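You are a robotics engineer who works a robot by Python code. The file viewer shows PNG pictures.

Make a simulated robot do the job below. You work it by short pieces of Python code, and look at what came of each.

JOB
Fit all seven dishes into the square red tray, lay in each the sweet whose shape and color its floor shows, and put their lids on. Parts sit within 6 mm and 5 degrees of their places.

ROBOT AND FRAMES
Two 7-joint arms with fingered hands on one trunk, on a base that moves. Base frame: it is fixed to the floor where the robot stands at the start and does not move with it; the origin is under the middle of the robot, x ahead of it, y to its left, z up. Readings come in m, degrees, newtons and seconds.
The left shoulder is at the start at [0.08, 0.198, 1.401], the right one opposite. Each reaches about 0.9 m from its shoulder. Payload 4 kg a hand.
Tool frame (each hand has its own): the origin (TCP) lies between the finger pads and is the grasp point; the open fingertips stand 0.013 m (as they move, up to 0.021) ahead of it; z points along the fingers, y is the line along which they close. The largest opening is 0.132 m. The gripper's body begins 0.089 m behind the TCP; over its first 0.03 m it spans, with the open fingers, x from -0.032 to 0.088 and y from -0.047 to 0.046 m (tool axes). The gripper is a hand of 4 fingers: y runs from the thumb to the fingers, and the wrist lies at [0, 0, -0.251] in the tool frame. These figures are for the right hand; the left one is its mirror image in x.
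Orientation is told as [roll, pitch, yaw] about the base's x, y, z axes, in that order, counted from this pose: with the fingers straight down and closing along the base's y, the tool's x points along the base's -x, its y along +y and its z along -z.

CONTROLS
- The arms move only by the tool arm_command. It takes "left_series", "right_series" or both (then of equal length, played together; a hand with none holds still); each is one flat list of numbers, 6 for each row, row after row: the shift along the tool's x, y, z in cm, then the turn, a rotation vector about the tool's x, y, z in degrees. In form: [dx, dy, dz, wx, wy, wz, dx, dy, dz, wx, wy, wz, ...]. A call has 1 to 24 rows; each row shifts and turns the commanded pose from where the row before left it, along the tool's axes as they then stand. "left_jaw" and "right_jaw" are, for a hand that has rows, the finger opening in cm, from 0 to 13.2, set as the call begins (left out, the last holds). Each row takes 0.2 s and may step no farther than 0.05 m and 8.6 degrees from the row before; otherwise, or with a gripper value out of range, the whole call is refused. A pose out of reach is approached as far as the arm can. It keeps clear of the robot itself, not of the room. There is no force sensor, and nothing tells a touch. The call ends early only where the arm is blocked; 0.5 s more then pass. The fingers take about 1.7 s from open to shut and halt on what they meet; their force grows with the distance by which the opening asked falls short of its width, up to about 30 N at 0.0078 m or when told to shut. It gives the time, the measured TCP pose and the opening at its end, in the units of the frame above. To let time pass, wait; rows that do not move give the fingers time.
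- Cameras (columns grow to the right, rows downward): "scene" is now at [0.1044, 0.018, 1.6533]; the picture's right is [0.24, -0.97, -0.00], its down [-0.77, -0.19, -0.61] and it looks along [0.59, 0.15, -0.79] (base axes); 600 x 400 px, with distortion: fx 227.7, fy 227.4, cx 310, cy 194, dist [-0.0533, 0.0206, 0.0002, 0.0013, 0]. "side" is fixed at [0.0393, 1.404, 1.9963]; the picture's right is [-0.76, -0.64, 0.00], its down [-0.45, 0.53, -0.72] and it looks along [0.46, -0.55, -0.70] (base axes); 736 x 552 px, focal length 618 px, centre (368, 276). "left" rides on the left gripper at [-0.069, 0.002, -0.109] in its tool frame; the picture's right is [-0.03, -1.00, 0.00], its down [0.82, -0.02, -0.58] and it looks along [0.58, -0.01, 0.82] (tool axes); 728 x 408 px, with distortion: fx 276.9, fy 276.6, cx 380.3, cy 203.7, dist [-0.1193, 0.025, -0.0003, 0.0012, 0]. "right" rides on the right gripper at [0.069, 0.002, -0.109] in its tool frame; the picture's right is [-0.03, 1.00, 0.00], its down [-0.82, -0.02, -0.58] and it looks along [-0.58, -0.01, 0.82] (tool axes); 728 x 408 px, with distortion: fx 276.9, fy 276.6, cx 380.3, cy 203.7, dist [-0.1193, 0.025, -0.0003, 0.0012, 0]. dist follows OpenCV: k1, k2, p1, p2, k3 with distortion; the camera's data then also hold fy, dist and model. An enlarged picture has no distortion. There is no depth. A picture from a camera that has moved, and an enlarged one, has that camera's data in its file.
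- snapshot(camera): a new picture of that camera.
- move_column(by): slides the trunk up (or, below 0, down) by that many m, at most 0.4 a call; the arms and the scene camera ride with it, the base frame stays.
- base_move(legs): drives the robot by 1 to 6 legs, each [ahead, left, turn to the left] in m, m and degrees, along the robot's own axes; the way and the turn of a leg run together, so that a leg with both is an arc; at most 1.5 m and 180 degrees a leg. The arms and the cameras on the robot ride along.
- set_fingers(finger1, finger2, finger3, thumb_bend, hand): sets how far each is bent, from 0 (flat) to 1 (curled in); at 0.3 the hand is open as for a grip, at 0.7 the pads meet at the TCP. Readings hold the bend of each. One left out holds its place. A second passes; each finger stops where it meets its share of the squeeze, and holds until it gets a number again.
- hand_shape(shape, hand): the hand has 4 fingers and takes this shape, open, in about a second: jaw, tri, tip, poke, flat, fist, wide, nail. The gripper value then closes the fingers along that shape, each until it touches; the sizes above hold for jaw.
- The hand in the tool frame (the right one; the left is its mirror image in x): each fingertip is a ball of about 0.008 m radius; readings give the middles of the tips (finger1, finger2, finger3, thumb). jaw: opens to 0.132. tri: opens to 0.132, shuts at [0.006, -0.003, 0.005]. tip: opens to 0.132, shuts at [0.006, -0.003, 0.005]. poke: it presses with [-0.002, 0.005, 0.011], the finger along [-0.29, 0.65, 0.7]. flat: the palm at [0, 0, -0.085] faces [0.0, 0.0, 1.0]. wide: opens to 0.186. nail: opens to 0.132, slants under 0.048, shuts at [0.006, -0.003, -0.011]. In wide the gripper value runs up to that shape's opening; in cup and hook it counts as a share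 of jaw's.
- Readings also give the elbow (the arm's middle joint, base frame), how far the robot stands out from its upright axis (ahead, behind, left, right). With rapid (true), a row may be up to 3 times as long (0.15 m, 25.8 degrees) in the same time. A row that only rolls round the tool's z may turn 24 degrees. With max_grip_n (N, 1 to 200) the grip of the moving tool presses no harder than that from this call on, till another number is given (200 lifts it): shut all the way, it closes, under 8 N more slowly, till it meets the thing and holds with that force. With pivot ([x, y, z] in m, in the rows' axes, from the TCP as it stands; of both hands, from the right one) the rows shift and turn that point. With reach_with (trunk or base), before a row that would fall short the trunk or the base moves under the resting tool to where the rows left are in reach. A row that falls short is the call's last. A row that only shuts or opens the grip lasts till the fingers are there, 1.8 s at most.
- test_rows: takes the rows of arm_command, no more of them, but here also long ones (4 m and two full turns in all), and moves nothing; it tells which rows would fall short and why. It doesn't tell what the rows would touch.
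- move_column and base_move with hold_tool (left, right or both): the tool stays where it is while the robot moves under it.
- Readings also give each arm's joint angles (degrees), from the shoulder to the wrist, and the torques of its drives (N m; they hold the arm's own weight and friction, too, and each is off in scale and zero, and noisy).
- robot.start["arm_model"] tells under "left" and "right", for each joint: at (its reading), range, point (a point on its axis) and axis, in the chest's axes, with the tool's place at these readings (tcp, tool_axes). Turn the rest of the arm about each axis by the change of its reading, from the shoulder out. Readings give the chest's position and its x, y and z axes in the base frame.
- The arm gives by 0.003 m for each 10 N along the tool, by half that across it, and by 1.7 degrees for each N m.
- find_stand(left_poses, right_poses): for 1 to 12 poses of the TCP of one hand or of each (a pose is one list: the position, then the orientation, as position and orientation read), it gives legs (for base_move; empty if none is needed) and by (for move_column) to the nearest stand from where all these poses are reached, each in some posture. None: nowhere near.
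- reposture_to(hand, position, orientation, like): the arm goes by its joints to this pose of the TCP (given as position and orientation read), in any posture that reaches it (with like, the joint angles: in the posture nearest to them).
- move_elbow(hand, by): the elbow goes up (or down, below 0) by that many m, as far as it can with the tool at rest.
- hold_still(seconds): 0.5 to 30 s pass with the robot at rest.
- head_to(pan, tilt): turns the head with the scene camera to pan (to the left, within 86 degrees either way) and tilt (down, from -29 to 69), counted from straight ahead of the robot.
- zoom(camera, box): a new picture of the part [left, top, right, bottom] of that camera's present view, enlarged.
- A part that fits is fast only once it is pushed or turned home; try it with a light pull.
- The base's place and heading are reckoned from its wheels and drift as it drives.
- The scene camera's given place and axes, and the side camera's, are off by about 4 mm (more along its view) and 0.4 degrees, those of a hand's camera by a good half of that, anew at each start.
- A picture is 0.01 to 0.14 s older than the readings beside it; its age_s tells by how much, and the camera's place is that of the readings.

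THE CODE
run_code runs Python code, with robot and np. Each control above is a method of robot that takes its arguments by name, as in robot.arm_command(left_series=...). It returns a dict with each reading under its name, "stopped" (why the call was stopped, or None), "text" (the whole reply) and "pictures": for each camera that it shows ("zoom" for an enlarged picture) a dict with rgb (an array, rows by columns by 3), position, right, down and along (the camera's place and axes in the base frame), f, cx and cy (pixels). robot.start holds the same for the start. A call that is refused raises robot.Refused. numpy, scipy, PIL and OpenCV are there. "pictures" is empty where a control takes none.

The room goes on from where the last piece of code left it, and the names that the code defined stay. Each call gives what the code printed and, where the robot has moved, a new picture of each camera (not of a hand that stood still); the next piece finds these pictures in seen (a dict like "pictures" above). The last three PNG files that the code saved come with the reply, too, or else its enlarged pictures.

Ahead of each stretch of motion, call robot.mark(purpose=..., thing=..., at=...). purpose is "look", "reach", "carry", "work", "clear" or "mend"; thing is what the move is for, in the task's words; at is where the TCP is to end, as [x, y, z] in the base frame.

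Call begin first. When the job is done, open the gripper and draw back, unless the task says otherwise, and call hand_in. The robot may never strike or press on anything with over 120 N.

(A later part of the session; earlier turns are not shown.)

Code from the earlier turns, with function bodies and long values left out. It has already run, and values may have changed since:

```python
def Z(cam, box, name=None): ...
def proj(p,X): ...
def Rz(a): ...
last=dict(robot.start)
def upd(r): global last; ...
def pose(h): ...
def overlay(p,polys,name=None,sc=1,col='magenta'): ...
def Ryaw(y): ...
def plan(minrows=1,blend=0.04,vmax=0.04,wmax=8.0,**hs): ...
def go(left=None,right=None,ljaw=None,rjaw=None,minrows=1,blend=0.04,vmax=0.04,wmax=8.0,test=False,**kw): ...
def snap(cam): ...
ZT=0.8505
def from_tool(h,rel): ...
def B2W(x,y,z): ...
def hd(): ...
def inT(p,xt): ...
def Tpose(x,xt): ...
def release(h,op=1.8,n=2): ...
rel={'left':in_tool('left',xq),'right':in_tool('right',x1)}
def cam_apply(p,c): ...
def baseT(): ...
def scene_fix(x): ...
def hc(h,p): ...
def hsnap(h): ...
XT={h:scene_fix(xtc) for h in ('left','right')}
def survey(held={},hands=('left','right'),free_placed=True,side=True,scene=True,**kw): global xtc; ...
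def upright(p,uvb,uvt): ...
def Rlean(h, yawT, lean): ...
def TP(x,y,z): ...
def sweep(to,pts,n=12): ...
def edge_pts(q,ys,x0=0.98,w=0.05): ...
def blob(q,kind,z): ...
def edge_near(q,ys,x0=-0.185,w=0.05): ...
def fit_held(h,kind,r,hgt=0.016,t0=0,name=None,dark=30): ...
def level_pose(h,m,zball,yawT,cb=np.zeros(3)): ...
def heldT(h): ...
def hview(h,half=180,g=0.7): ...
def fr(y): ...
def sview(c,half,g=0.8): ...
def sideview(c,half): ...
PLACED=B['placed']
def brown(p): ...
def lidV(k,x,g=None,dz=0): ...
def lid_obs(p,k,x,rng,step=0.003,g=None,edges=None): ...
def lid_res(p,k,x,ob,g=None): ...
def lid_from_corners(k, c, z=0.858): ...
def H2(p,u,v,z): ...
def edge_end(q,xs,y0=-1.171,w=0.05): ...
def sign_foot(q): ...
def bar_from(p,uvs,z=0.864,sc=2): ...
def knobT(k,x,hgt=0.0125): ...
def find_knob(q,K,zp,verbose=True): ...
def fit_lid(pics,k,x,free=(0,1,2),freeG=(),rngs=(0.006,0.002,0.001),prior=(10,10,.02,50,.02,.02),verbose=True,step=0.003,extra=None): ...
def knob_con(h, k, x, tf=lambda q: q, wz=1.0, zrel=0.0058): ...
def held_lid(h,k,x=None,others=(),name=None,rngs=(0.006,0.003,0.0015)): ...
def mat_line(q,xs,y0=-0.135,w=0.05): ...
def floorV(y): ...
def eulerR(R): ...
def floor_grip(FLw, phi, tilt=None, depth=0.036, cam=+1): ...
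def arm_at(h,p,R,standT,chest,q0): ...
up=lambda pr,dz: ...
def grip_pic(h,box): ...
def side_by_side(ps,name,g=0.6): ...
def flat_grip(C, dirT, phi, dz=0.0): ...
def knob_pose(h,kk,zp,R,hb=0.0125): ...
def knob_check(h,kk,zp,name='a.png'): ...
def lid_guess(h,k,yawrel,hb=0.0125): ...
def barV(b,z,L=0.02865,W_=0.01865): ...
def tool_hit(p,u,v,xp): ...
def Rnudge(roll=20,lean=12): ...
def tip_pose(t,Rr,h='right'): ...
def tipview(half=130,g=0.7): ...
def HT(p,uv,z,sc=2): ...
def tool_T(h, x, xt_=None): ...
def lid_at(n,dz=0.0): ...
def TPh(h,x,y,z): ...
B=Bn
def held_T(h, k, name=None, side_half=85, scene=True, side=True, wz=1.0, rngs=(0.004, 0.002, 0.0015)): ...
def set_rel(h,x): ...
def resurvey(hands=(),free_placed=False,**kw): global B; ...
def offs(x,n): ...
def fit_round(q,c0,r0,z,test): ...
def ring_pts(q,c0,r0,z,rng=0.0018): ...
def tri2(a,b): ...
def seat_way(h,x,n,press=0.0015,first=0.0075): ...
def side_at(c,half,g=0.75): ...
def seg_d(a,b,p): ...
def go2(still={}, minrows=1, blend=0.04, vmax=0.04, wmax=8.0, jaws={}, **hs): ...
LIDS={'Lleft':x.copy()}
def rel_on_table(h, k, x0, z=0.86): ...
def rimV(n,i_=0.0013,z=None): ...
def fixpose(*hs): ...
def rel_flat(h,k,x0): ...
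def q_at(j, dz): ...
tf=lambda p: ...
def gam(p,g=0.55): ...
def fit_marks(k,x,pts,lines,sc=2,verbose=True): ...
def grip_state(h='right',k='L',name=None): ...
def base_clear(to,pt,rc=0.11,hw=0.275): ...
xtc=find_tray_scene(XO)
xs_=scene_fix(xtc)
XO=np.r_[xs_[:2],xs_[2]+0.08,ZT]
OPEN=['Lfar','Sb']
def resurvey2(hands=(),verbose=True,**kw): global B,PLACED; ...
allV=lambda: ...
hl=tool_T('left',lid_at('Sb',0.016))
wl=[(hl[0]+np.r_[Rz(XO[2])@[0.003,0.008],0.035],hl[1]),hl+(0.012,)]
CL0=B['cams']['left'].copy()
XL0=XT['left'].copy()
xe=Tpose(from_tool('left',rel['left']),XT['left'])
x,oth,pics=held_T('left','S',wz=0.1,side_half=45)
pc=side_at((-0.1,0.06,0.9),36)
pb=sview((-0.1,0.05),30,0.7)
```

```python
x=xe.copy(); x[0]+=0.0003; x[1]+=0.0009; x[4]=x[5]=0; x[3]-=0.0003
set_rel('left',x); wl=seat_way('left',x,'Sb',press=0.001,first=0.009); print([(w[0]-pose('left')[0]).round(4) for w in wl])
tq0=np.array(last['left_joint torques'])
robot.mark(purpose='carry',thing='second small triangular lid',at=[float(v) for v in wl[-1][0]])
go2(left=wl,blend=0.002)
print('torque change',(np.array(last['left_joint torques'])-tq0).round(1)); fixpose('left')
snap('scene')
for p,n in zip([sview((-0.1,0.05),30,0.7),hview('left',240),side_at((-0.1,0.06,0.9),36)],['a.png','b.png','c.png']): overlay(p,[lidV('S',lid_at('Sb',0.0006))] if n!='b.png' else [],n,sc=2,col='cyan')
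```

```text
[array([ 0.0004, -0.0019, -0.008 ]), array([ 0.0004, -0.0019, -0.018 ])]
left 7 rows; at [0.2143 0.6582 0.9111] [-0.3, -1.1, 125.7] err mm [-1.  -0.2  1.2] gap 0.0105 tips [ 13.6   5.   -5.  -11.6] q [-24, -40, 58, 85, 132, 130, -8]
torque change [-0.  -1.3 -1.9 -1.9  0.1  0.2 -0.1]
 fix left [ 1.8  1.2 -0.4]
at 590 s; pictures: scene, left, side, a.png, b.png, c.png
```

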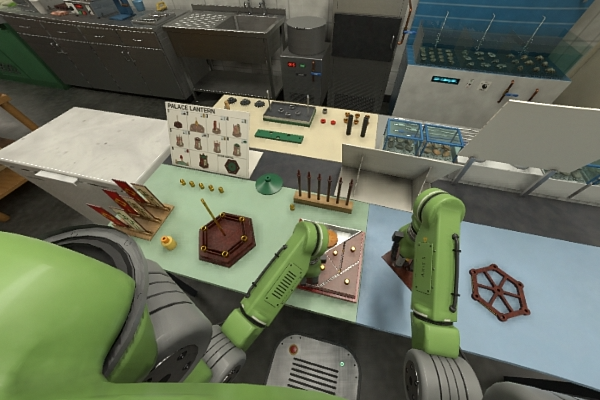

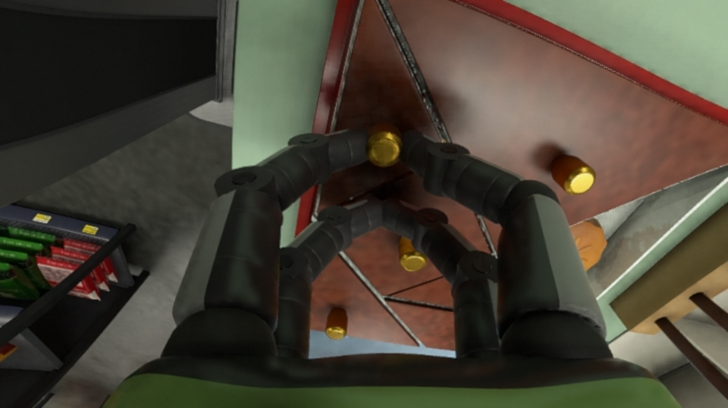

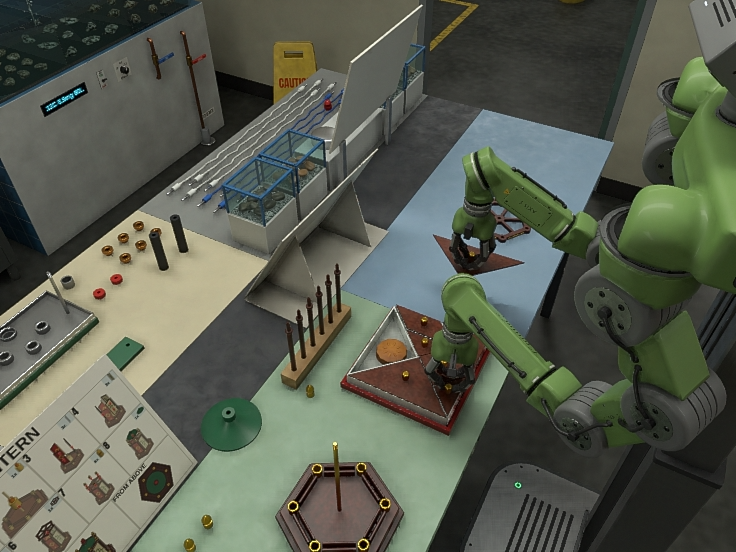

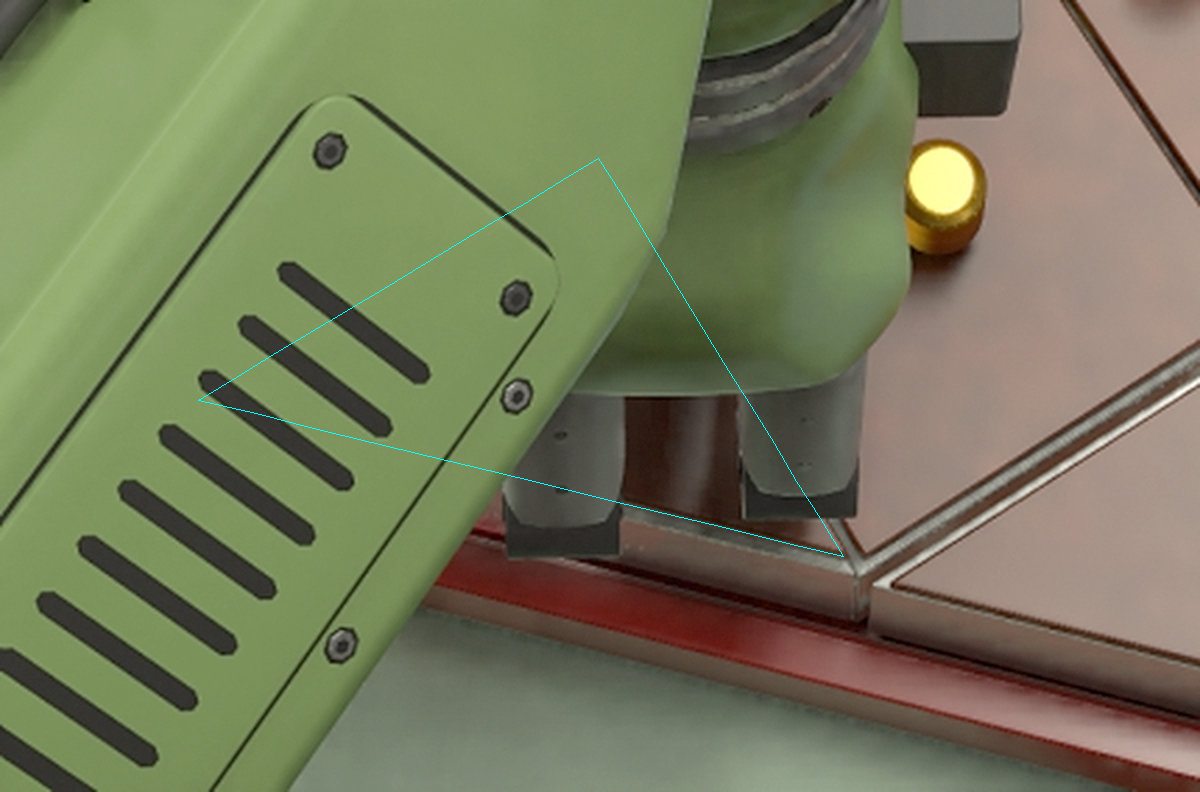

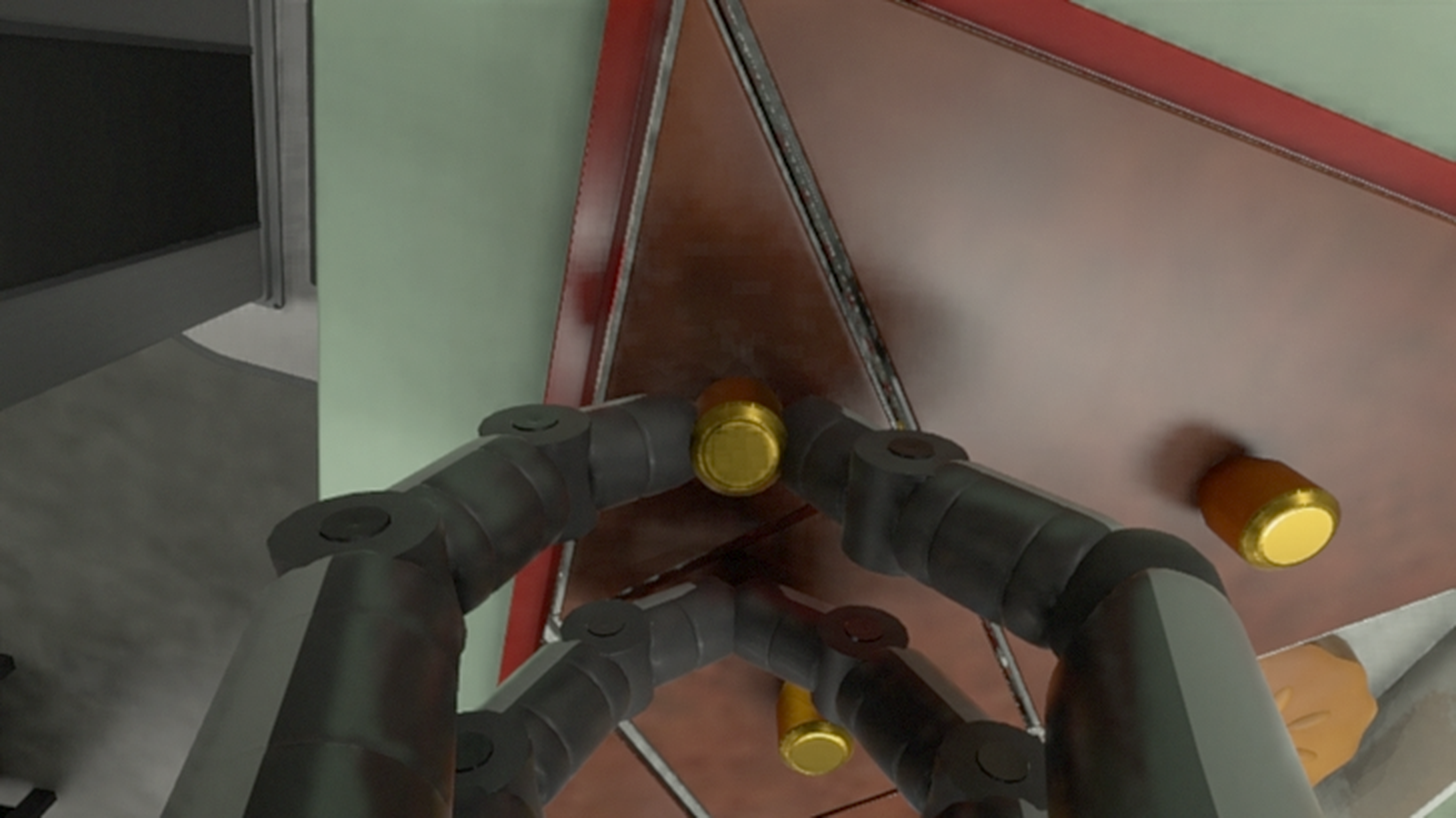

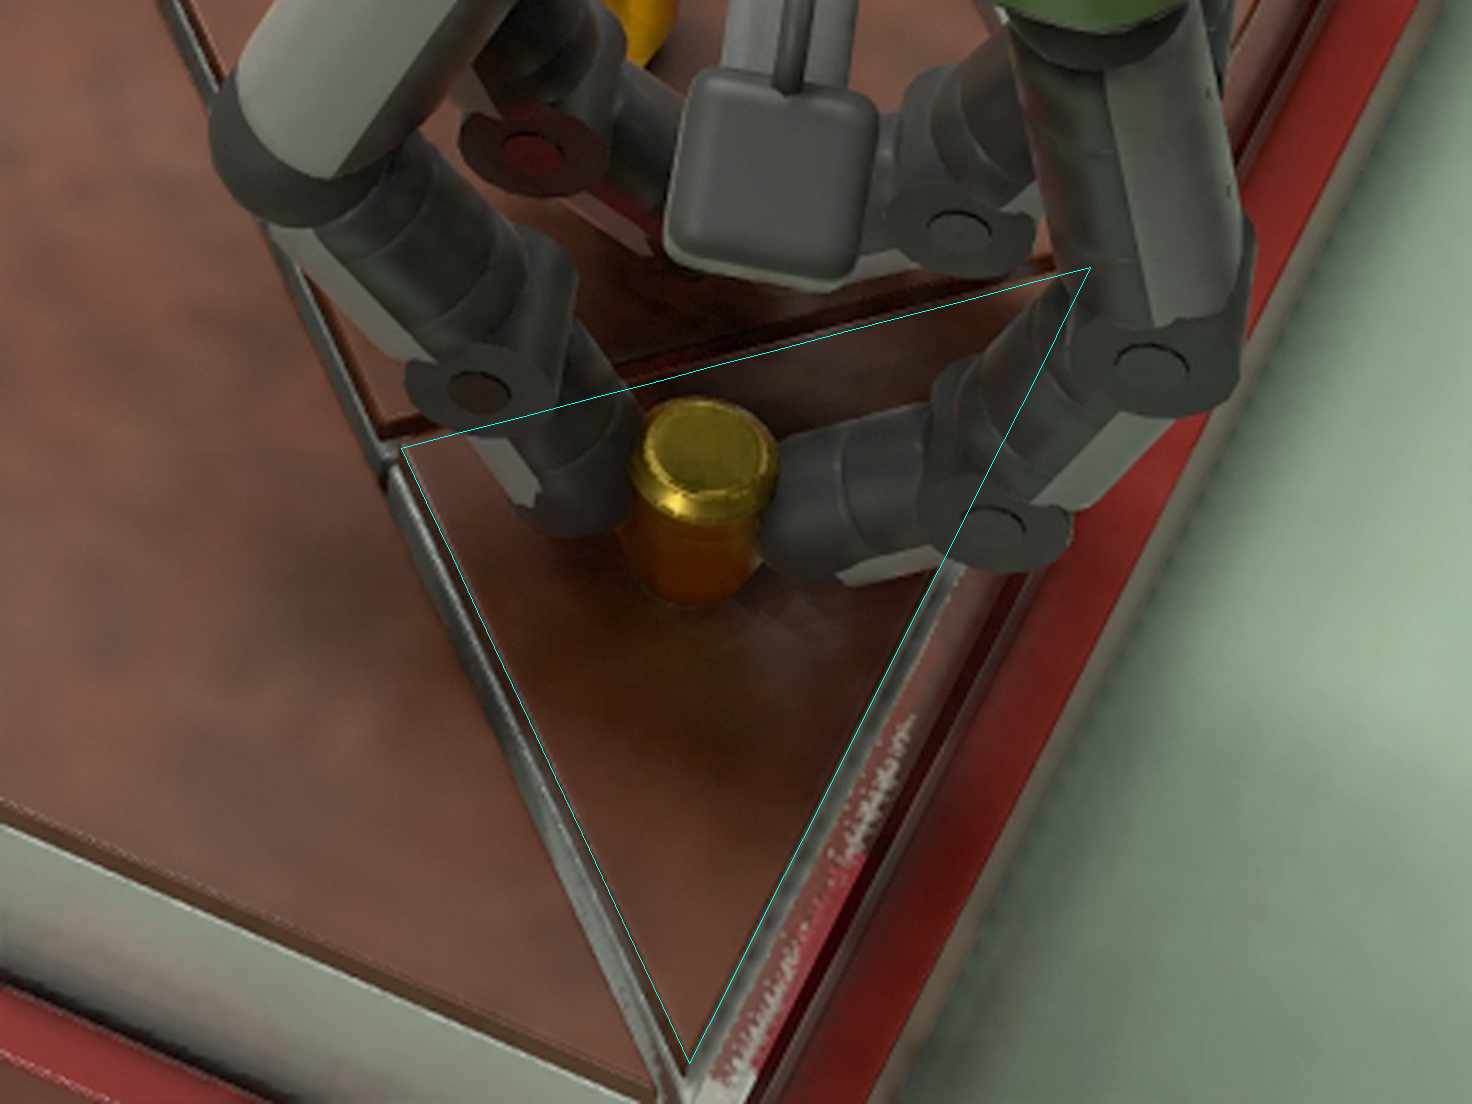

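```python
LIDS['Sb']=lid_at('Sb',0.0007); OPEN=['Lfar']
fixpose('right'); xr=grip_state('right','L')
hr=tool_T('right',lid_at('Lfar',0.016)); print(hr[0],eulerR(hr[1]))
p,R=pose('left'); pr,Rr=pose('right')
wr=[(hr[0]+np.r_[Rz(XO[2])@[-0.012,-0.03],0.045],hr[1]),hr+(0.012,)]
for pk in ((0.36,0.19,1.02),(0.38,0.20,1.02),(0.40,0.20,1.02)):
    wl=[(p+[0,0,0.05],R),(B2W(*pk),R)]
    t=go(left=wl,right=wr,test=True,blend=0.025)
    if 'every row is in reach' in t['text']: break
print(pk)
if 'every row is in reach' in t['text']:
    robot.mark(purpose='clear',thing='second small triangular lid',at=[float(v) for v in wl[-1][0]])
    release('left',3.0,n=3); p,R=pose('left'); wl[0]=(p+[0,0,0.05],R)
    Rw=plan(1,0.025,0.04,8.0,right=wr)['right']; Lw=plan(1,0.025,0.04,8.0,left=wl)['left']; print(len(Rw),len(Lw))
    Lw=np.vstack([Lw,np.zeros((len(Rw)-len(Lw),6))])
    robot.mark(purpose='carry',thing='second large triangular lid',at=[float(v) for v in hr[0]])
    r=upd(robot.arm_command(left_series=[float(v) for v in Lw.ravel()],right_series=[float(v) for v in Rw.ravel()])); fixpose('left','right')
    CR0=B['cams']['right'].copy(); XR0=XT['right'].copy()
    xe=Tpose(from_tool('right',rel['right']),XT['right']); xe[[0,1,3]]+=CR0[:3]; print('by the arm',offs(xe,'Lfar'))
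    snap('scene')
    for p,n in zip([sview((0.05,0.0),48,0.7),gam(cam_apply(inT(hsnap('right'),XT['right']),CR0),0.7),side_at((0.06,0.03,0.9),62)],['a.png','b.png','c.png']): overlay(p,[lidV('L',xe)]+allV(),n,sc=2,col='cyan')
```

```text
fix right [-0.7  0.8 -0.5]
knob [ 0.0176 -0.0008  0.0029] axes [  1.    0.1 -90.1] tips [ 12.    5.5  -3.3 -11.6]
[0.3622 0.6733 0.9253] [-0.06412037778794127, 0.9846687876774198, -159.54491437187525]
19 rows; every row is in reach
left fingertips at the last pose, as now bent (base frame): [[0.178, 0.763, 1.014], [0.205, 0.739, 1.014], [0.213, 0.745, 1.014], [0.198, 0.778, 1.015]]
right fingertips at the last pose, as now bent (base frame): [[0.384, 0.668, 0.922], [0.348, 0.661, 0.922], [0.345, 0.669, 0.922], [0.376, 0.69, 0.922]]
(0.36, 0.19, 1.02)
released 0.0323
19 6
 fix left [-0.1  0.6  0.2]
 fix right [ 0.8  0.6 -0.6]
by the arm [ 0.43  0.65  0.24 15.51  0.08  0.16]
at 597 s; pictures: scene, right, left, side, a.png, b.png, c.png
```

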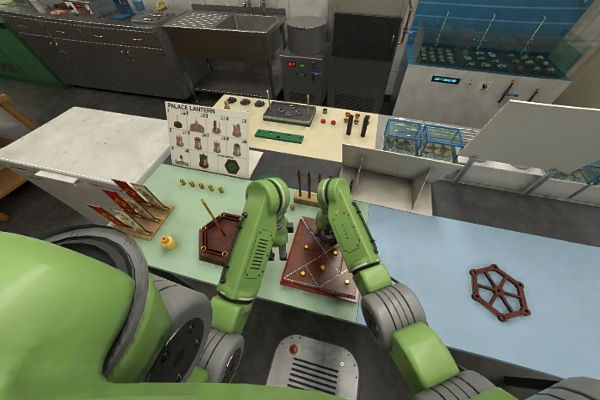

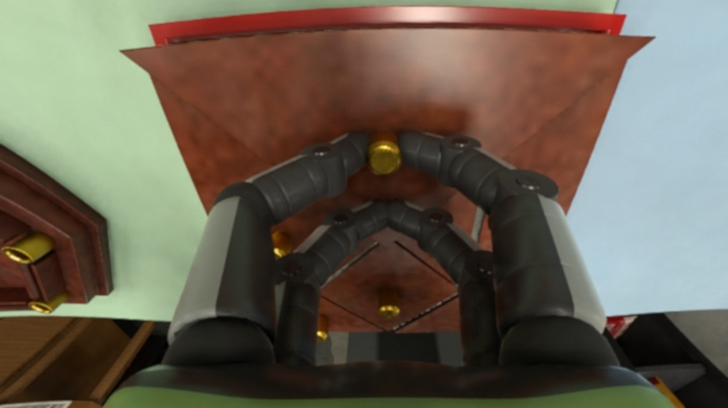

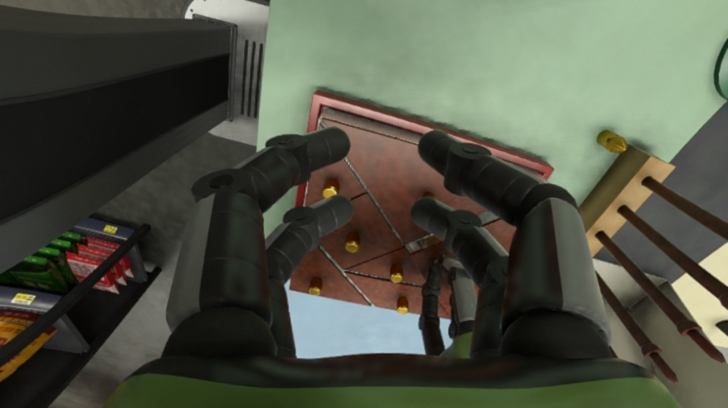

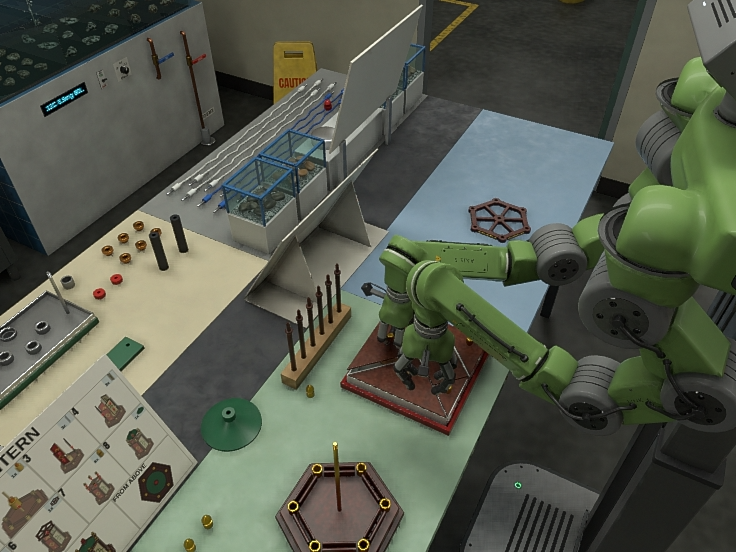

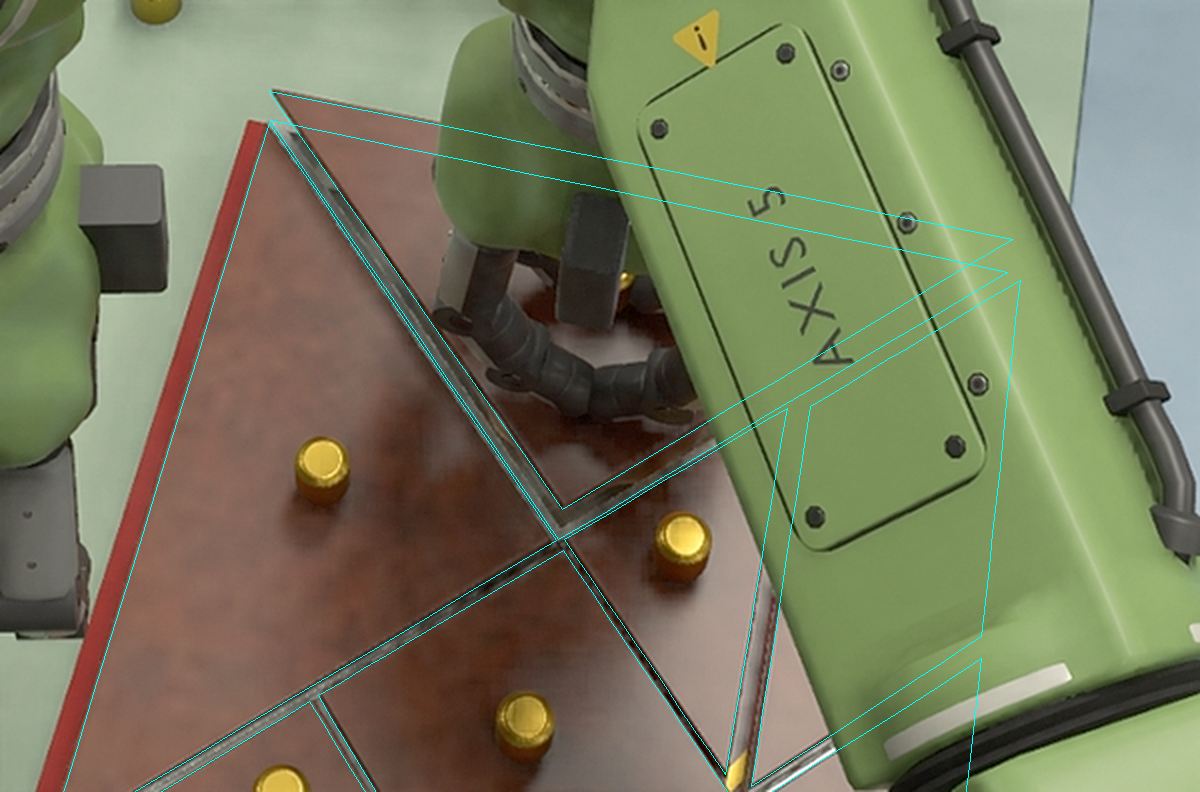

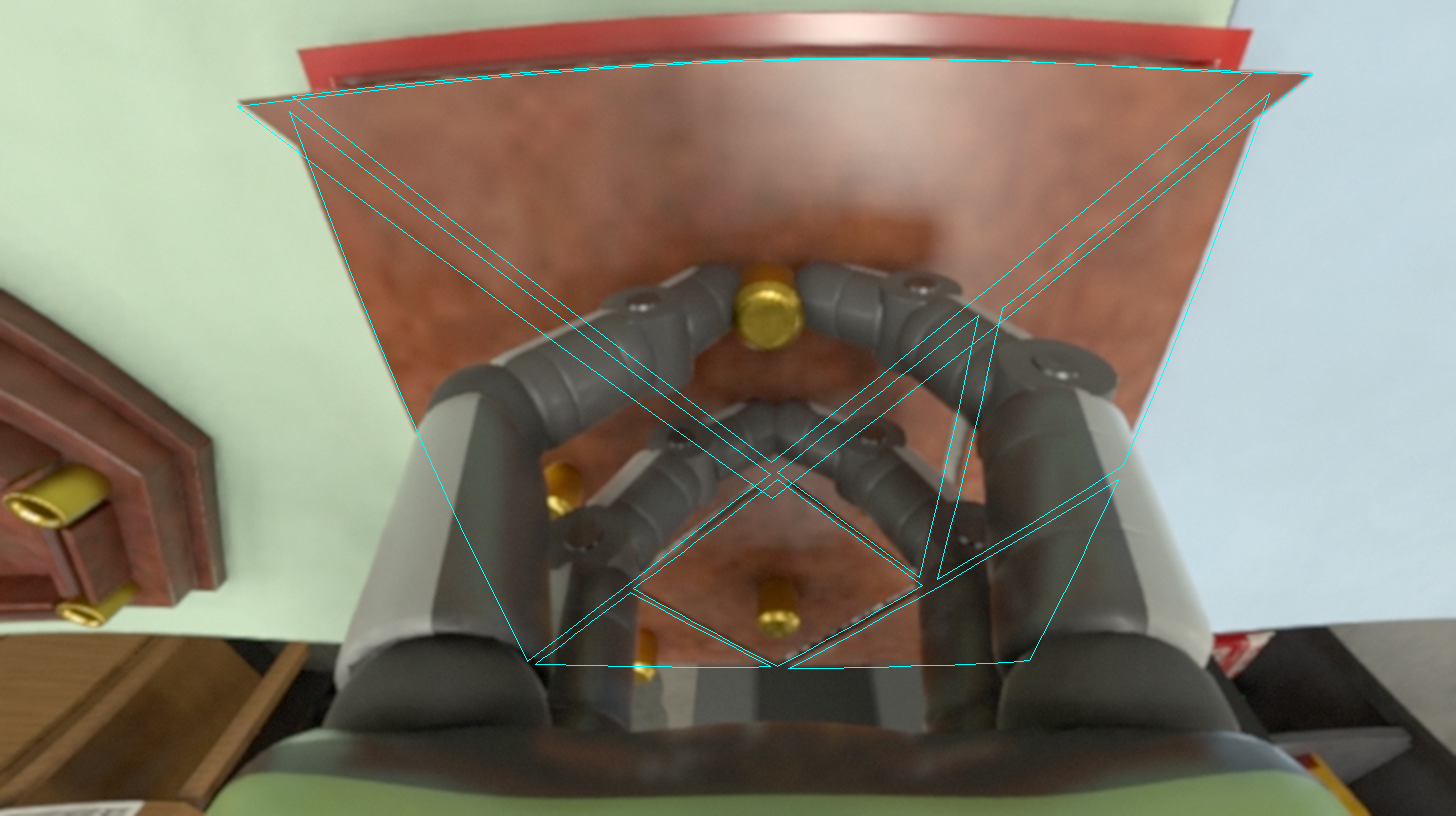

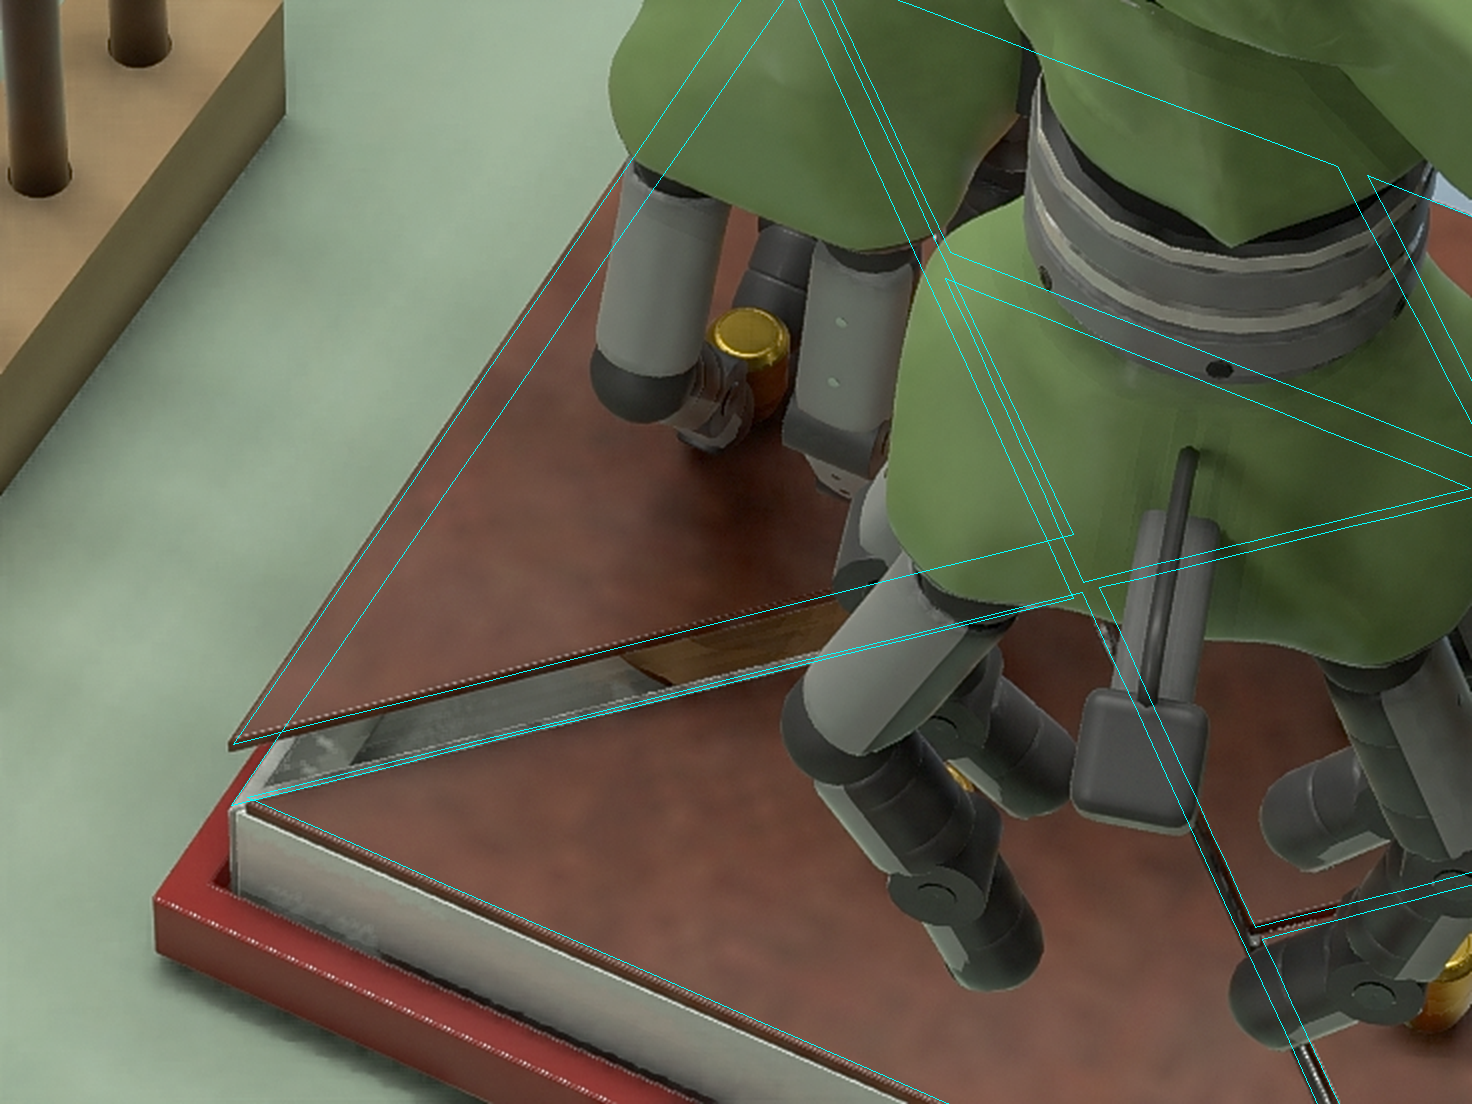

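```python
x=xe.copy(); x[0]+=0.0006; x[1]+=0.0001; x[4]=x[5]=0; x[3]+=0.0002
set_rel('right',x); wr=seat_way('right',x,'Lfar',press=0.0012,first=0.009); print([(w[0]-pose('right')[0]).round(4) for w in wr])
tq0=np.array(last['right_joint torques'])
robot.mark(purpose='carry',thing='second large triangular lid',at=[float(v) for v in wr[-1][0]])
go2(right=wr,blend=0.002)
print('torque change',(np.array(last['right_joint torques'])-tq0).round(1)); fixpose('right')
xe=Tpose(from_tool('right',rel['right']),XT['right']); xe[[0,1,3]]+=CR0[:3]; print('by the arm',offs(xe,'Lfar'))
snap('scene')
overlay(sview((0.05,0.02),40,0.7),[],'a.png',sc=2); overlay(gam(hsnap('right'),0.7),[],'b.png',sc=2); overlay(side_at((0.08,0.07,0.89),40),[lidV('L',lid_at('Lfar',0.0006))],'c.png',sc=2,col='cyan')
```

```text
[array([-0.0008, -0.0008, -0.0067]), array([-0.0008, -0.0008, -0.0169])]
right 6 rows; at [0.3613 0.6736 0.9109] [0.1, 1.0, -159.3] err mm [-0.4  0.6  2.9] gap 0.0081 tips [ 12.    5.5  -3.3 -12.3] q [-32, 3, 49, 45, 140, 118, -98]
torque change [ 0.3 -1.3 -1.4 -1.  -0.3  0.1 -0. ]
 fix right [ 0.  -0.7 -1.7]
by the arm [-0.41  0.29  0.24  0.11 -0.1  -0.  ]
at 599 s; pictures: scene, right, side, a.png, b.png, c.png
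```

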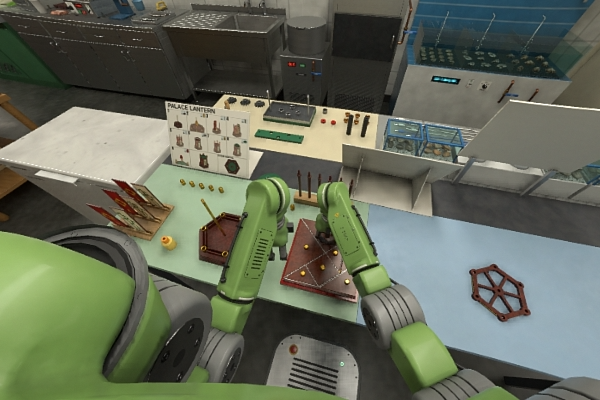

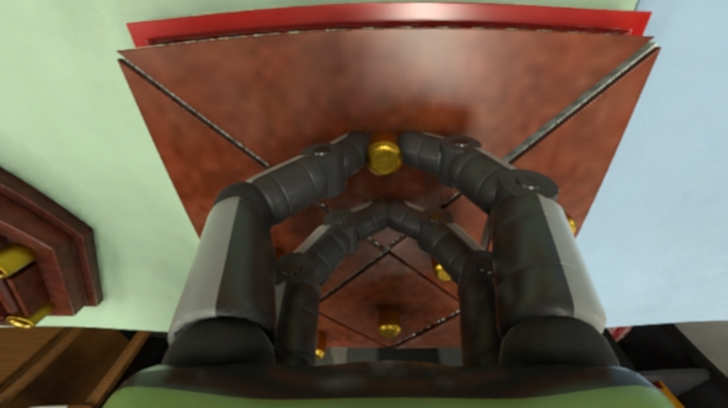

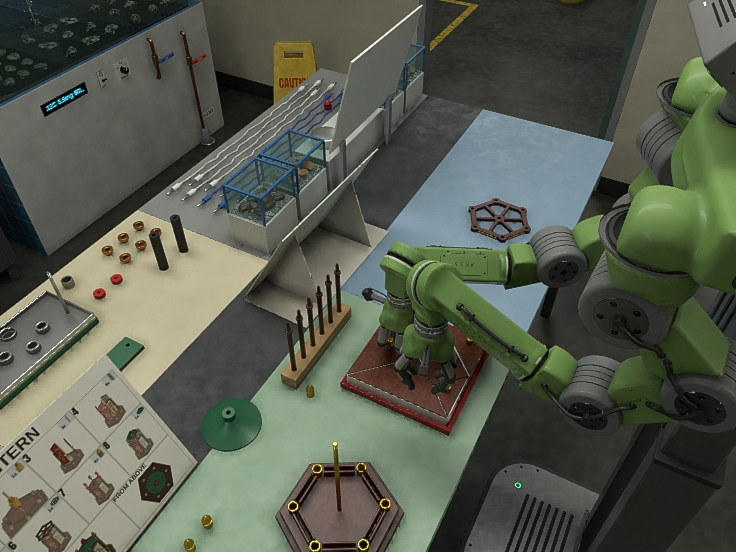

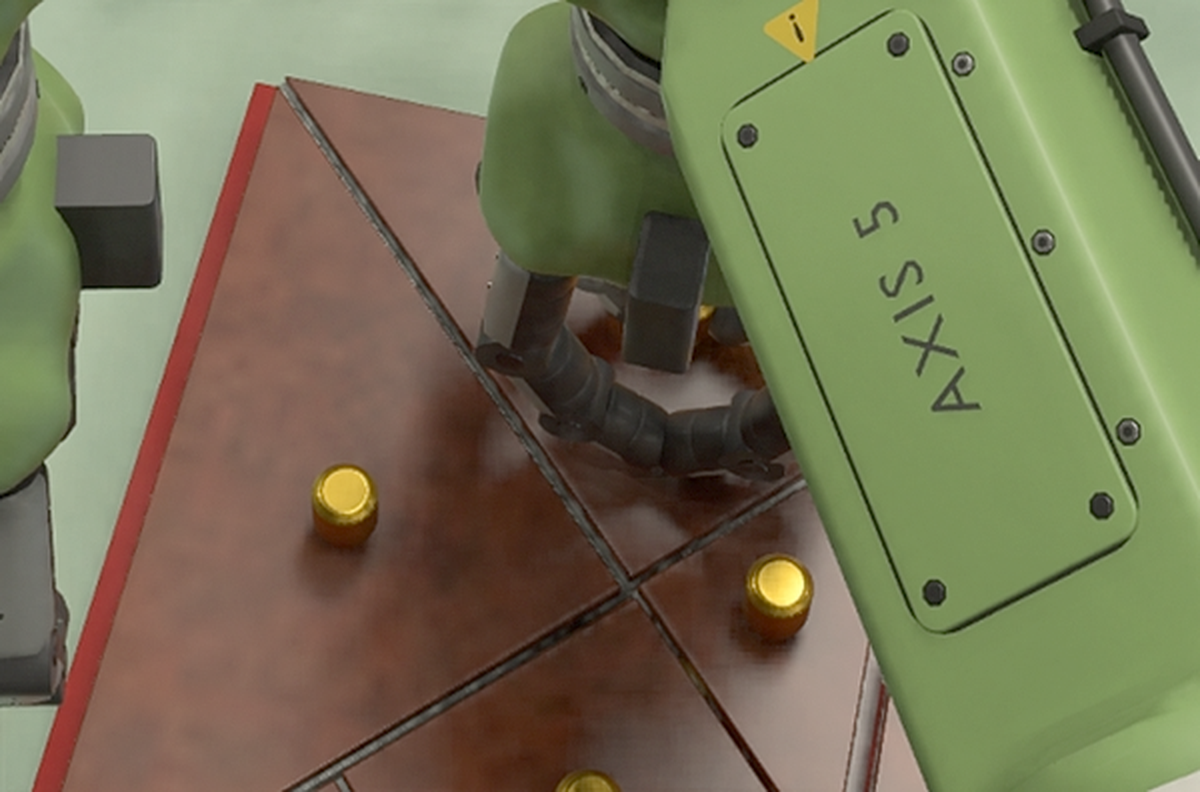

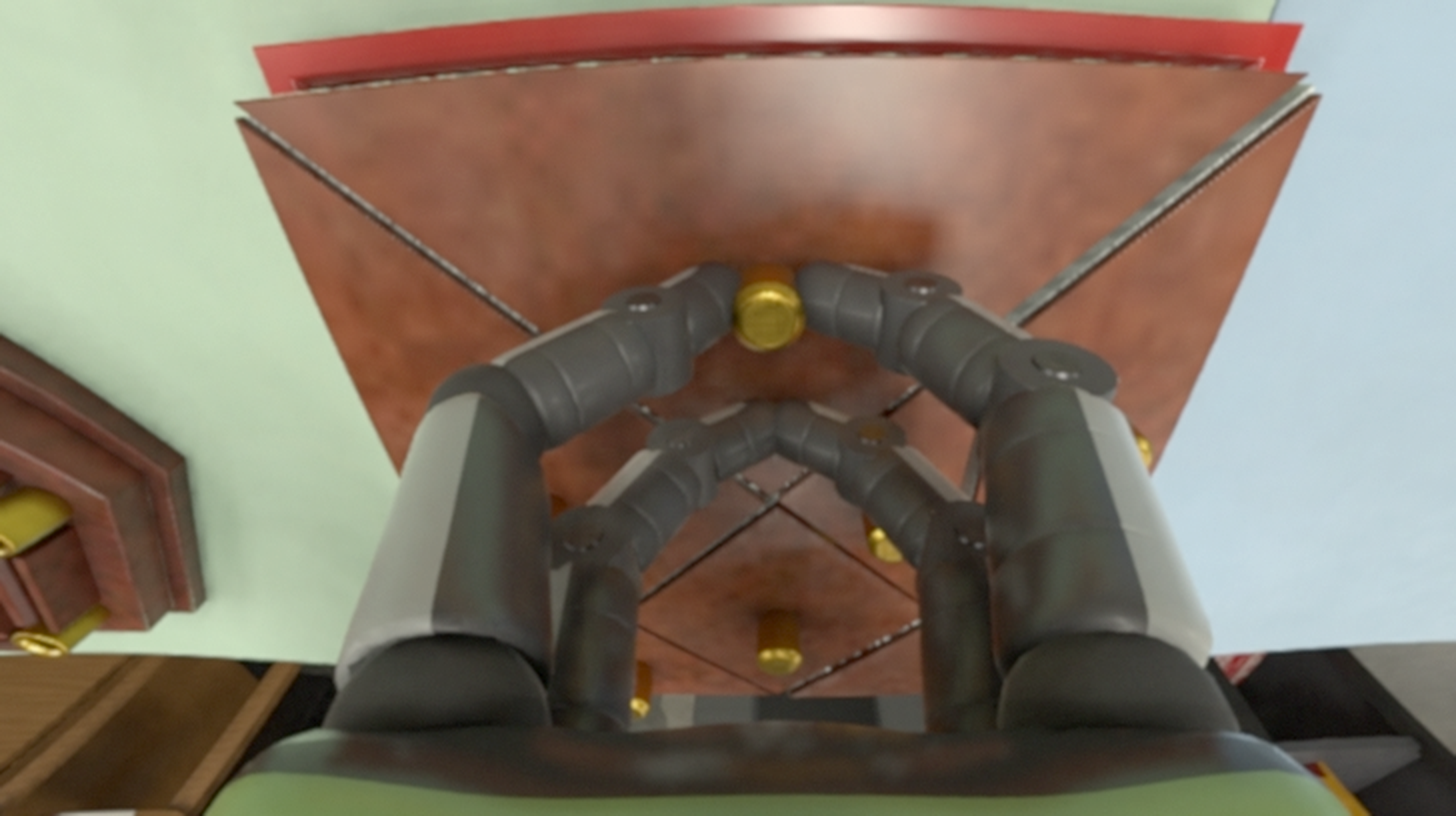

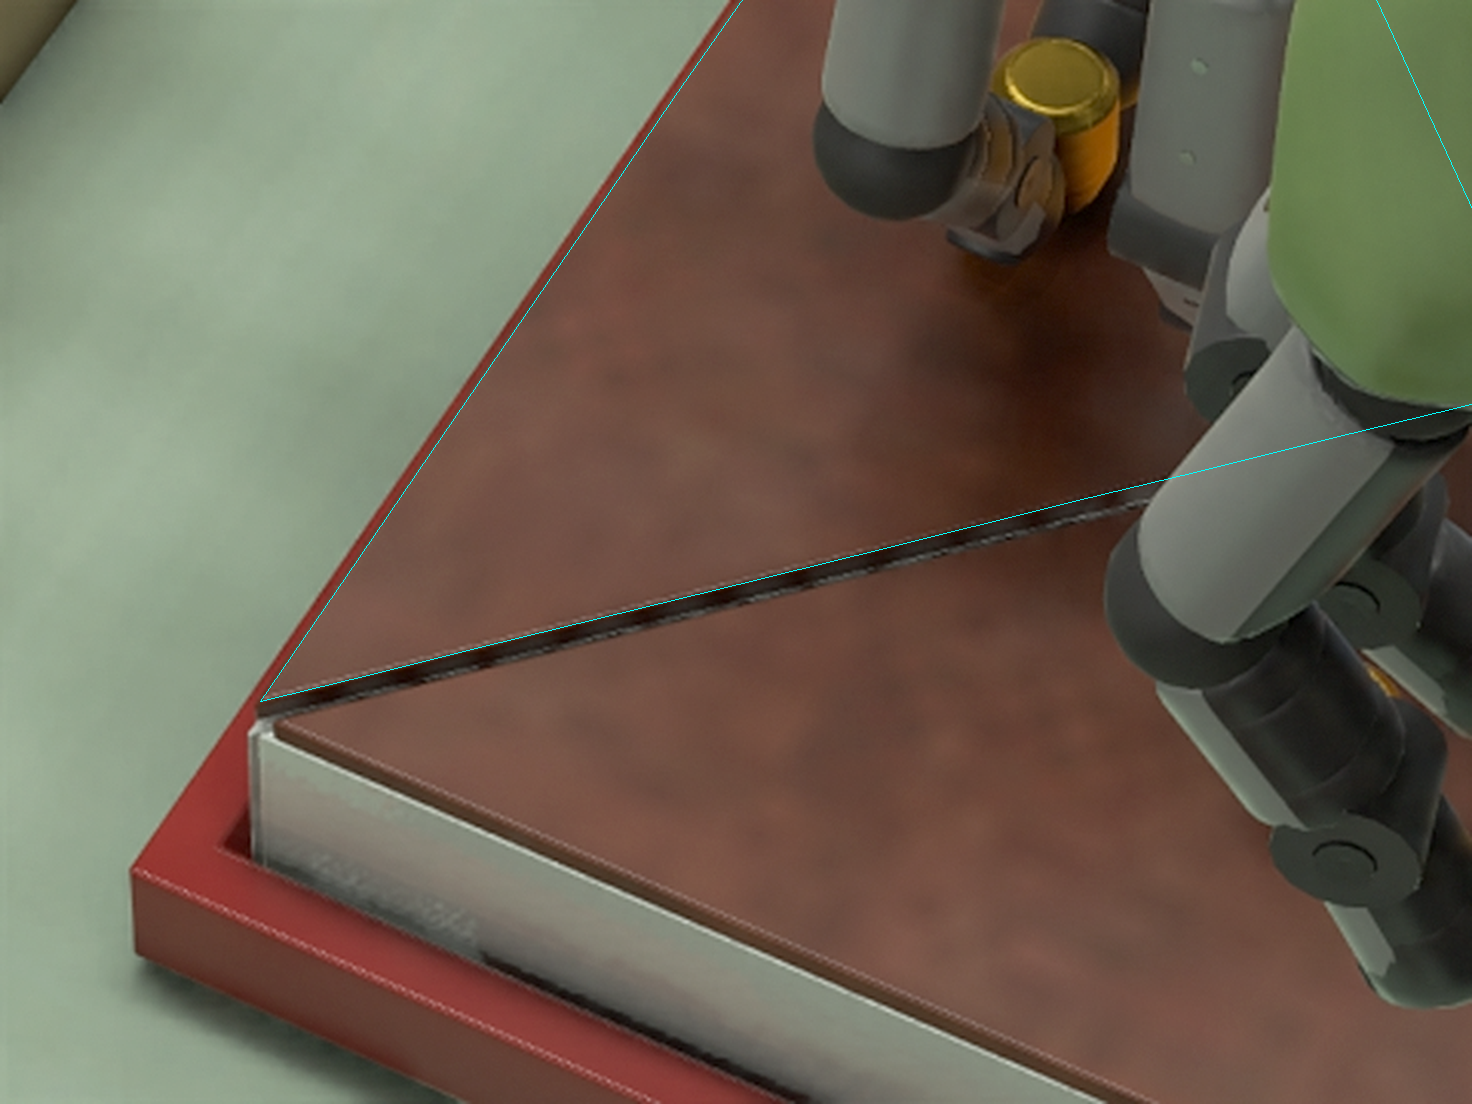

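```python
LIDS['Lfar']=lid_at('Lfar',0.0007); OPEN=[]
p,R=pose('right'); wr=[(p+[0,0,0.05],R),(B2W(0.42,-0.17,1.03),Ryaw(hd()+150))]
t=go(right=wr,test=True,blend=0.025)
if 'every row is in reach' in t['text']:
    robot.mark(purpose='clear',thing='second large triangular lid',at=[float(v) for v in wr[-1][0]])
    release('right',3.0,n=3); p,R=pose('right'); wr[0]=(p+[0,0,0.05],R)
    go2(right=wr,blend=0.025); fixpose('right','left')
snap('scene'); fs=sview((-0.005,0.0),60,0.85); overlay(fs,[],'a.png',sc=2)
fd=side_at((0,0,0.89),90,0.85); overlay(fd,[],'b.png',sc=2)
fr=gam(cam_apply(inT(hsnap('right'),XT['right']),CR0),0.8); overlay(fr,[],'c.png',sc=2)
```

```text
10 rows; every row is in reach
right fingertips at the last pose, as now bent (base frame): [[0.393, 0.426, 1.024], [0.358, 0.439, 1.025], [0.36, 0.448, 1.025], [0.398, 0.45, 1.025]]
released 0.0205
right 10 rows; at [0.3772 0.4435 1.0285] [-0.5, -0.2, 170.4] err mm [-1.1  1.1 -1.5] gap 0.0288 tips [ 23.1  22.5 -23.2 -22.4] q [-5, -39, 89, 64, 120, 149, -116]
 fix right [ 0.9  2.  -0.2]
 fix left [-0.3 -0.2 -1.2]
at 603 s; pictures: scene, right, side, a.png, b.png, c.png
```

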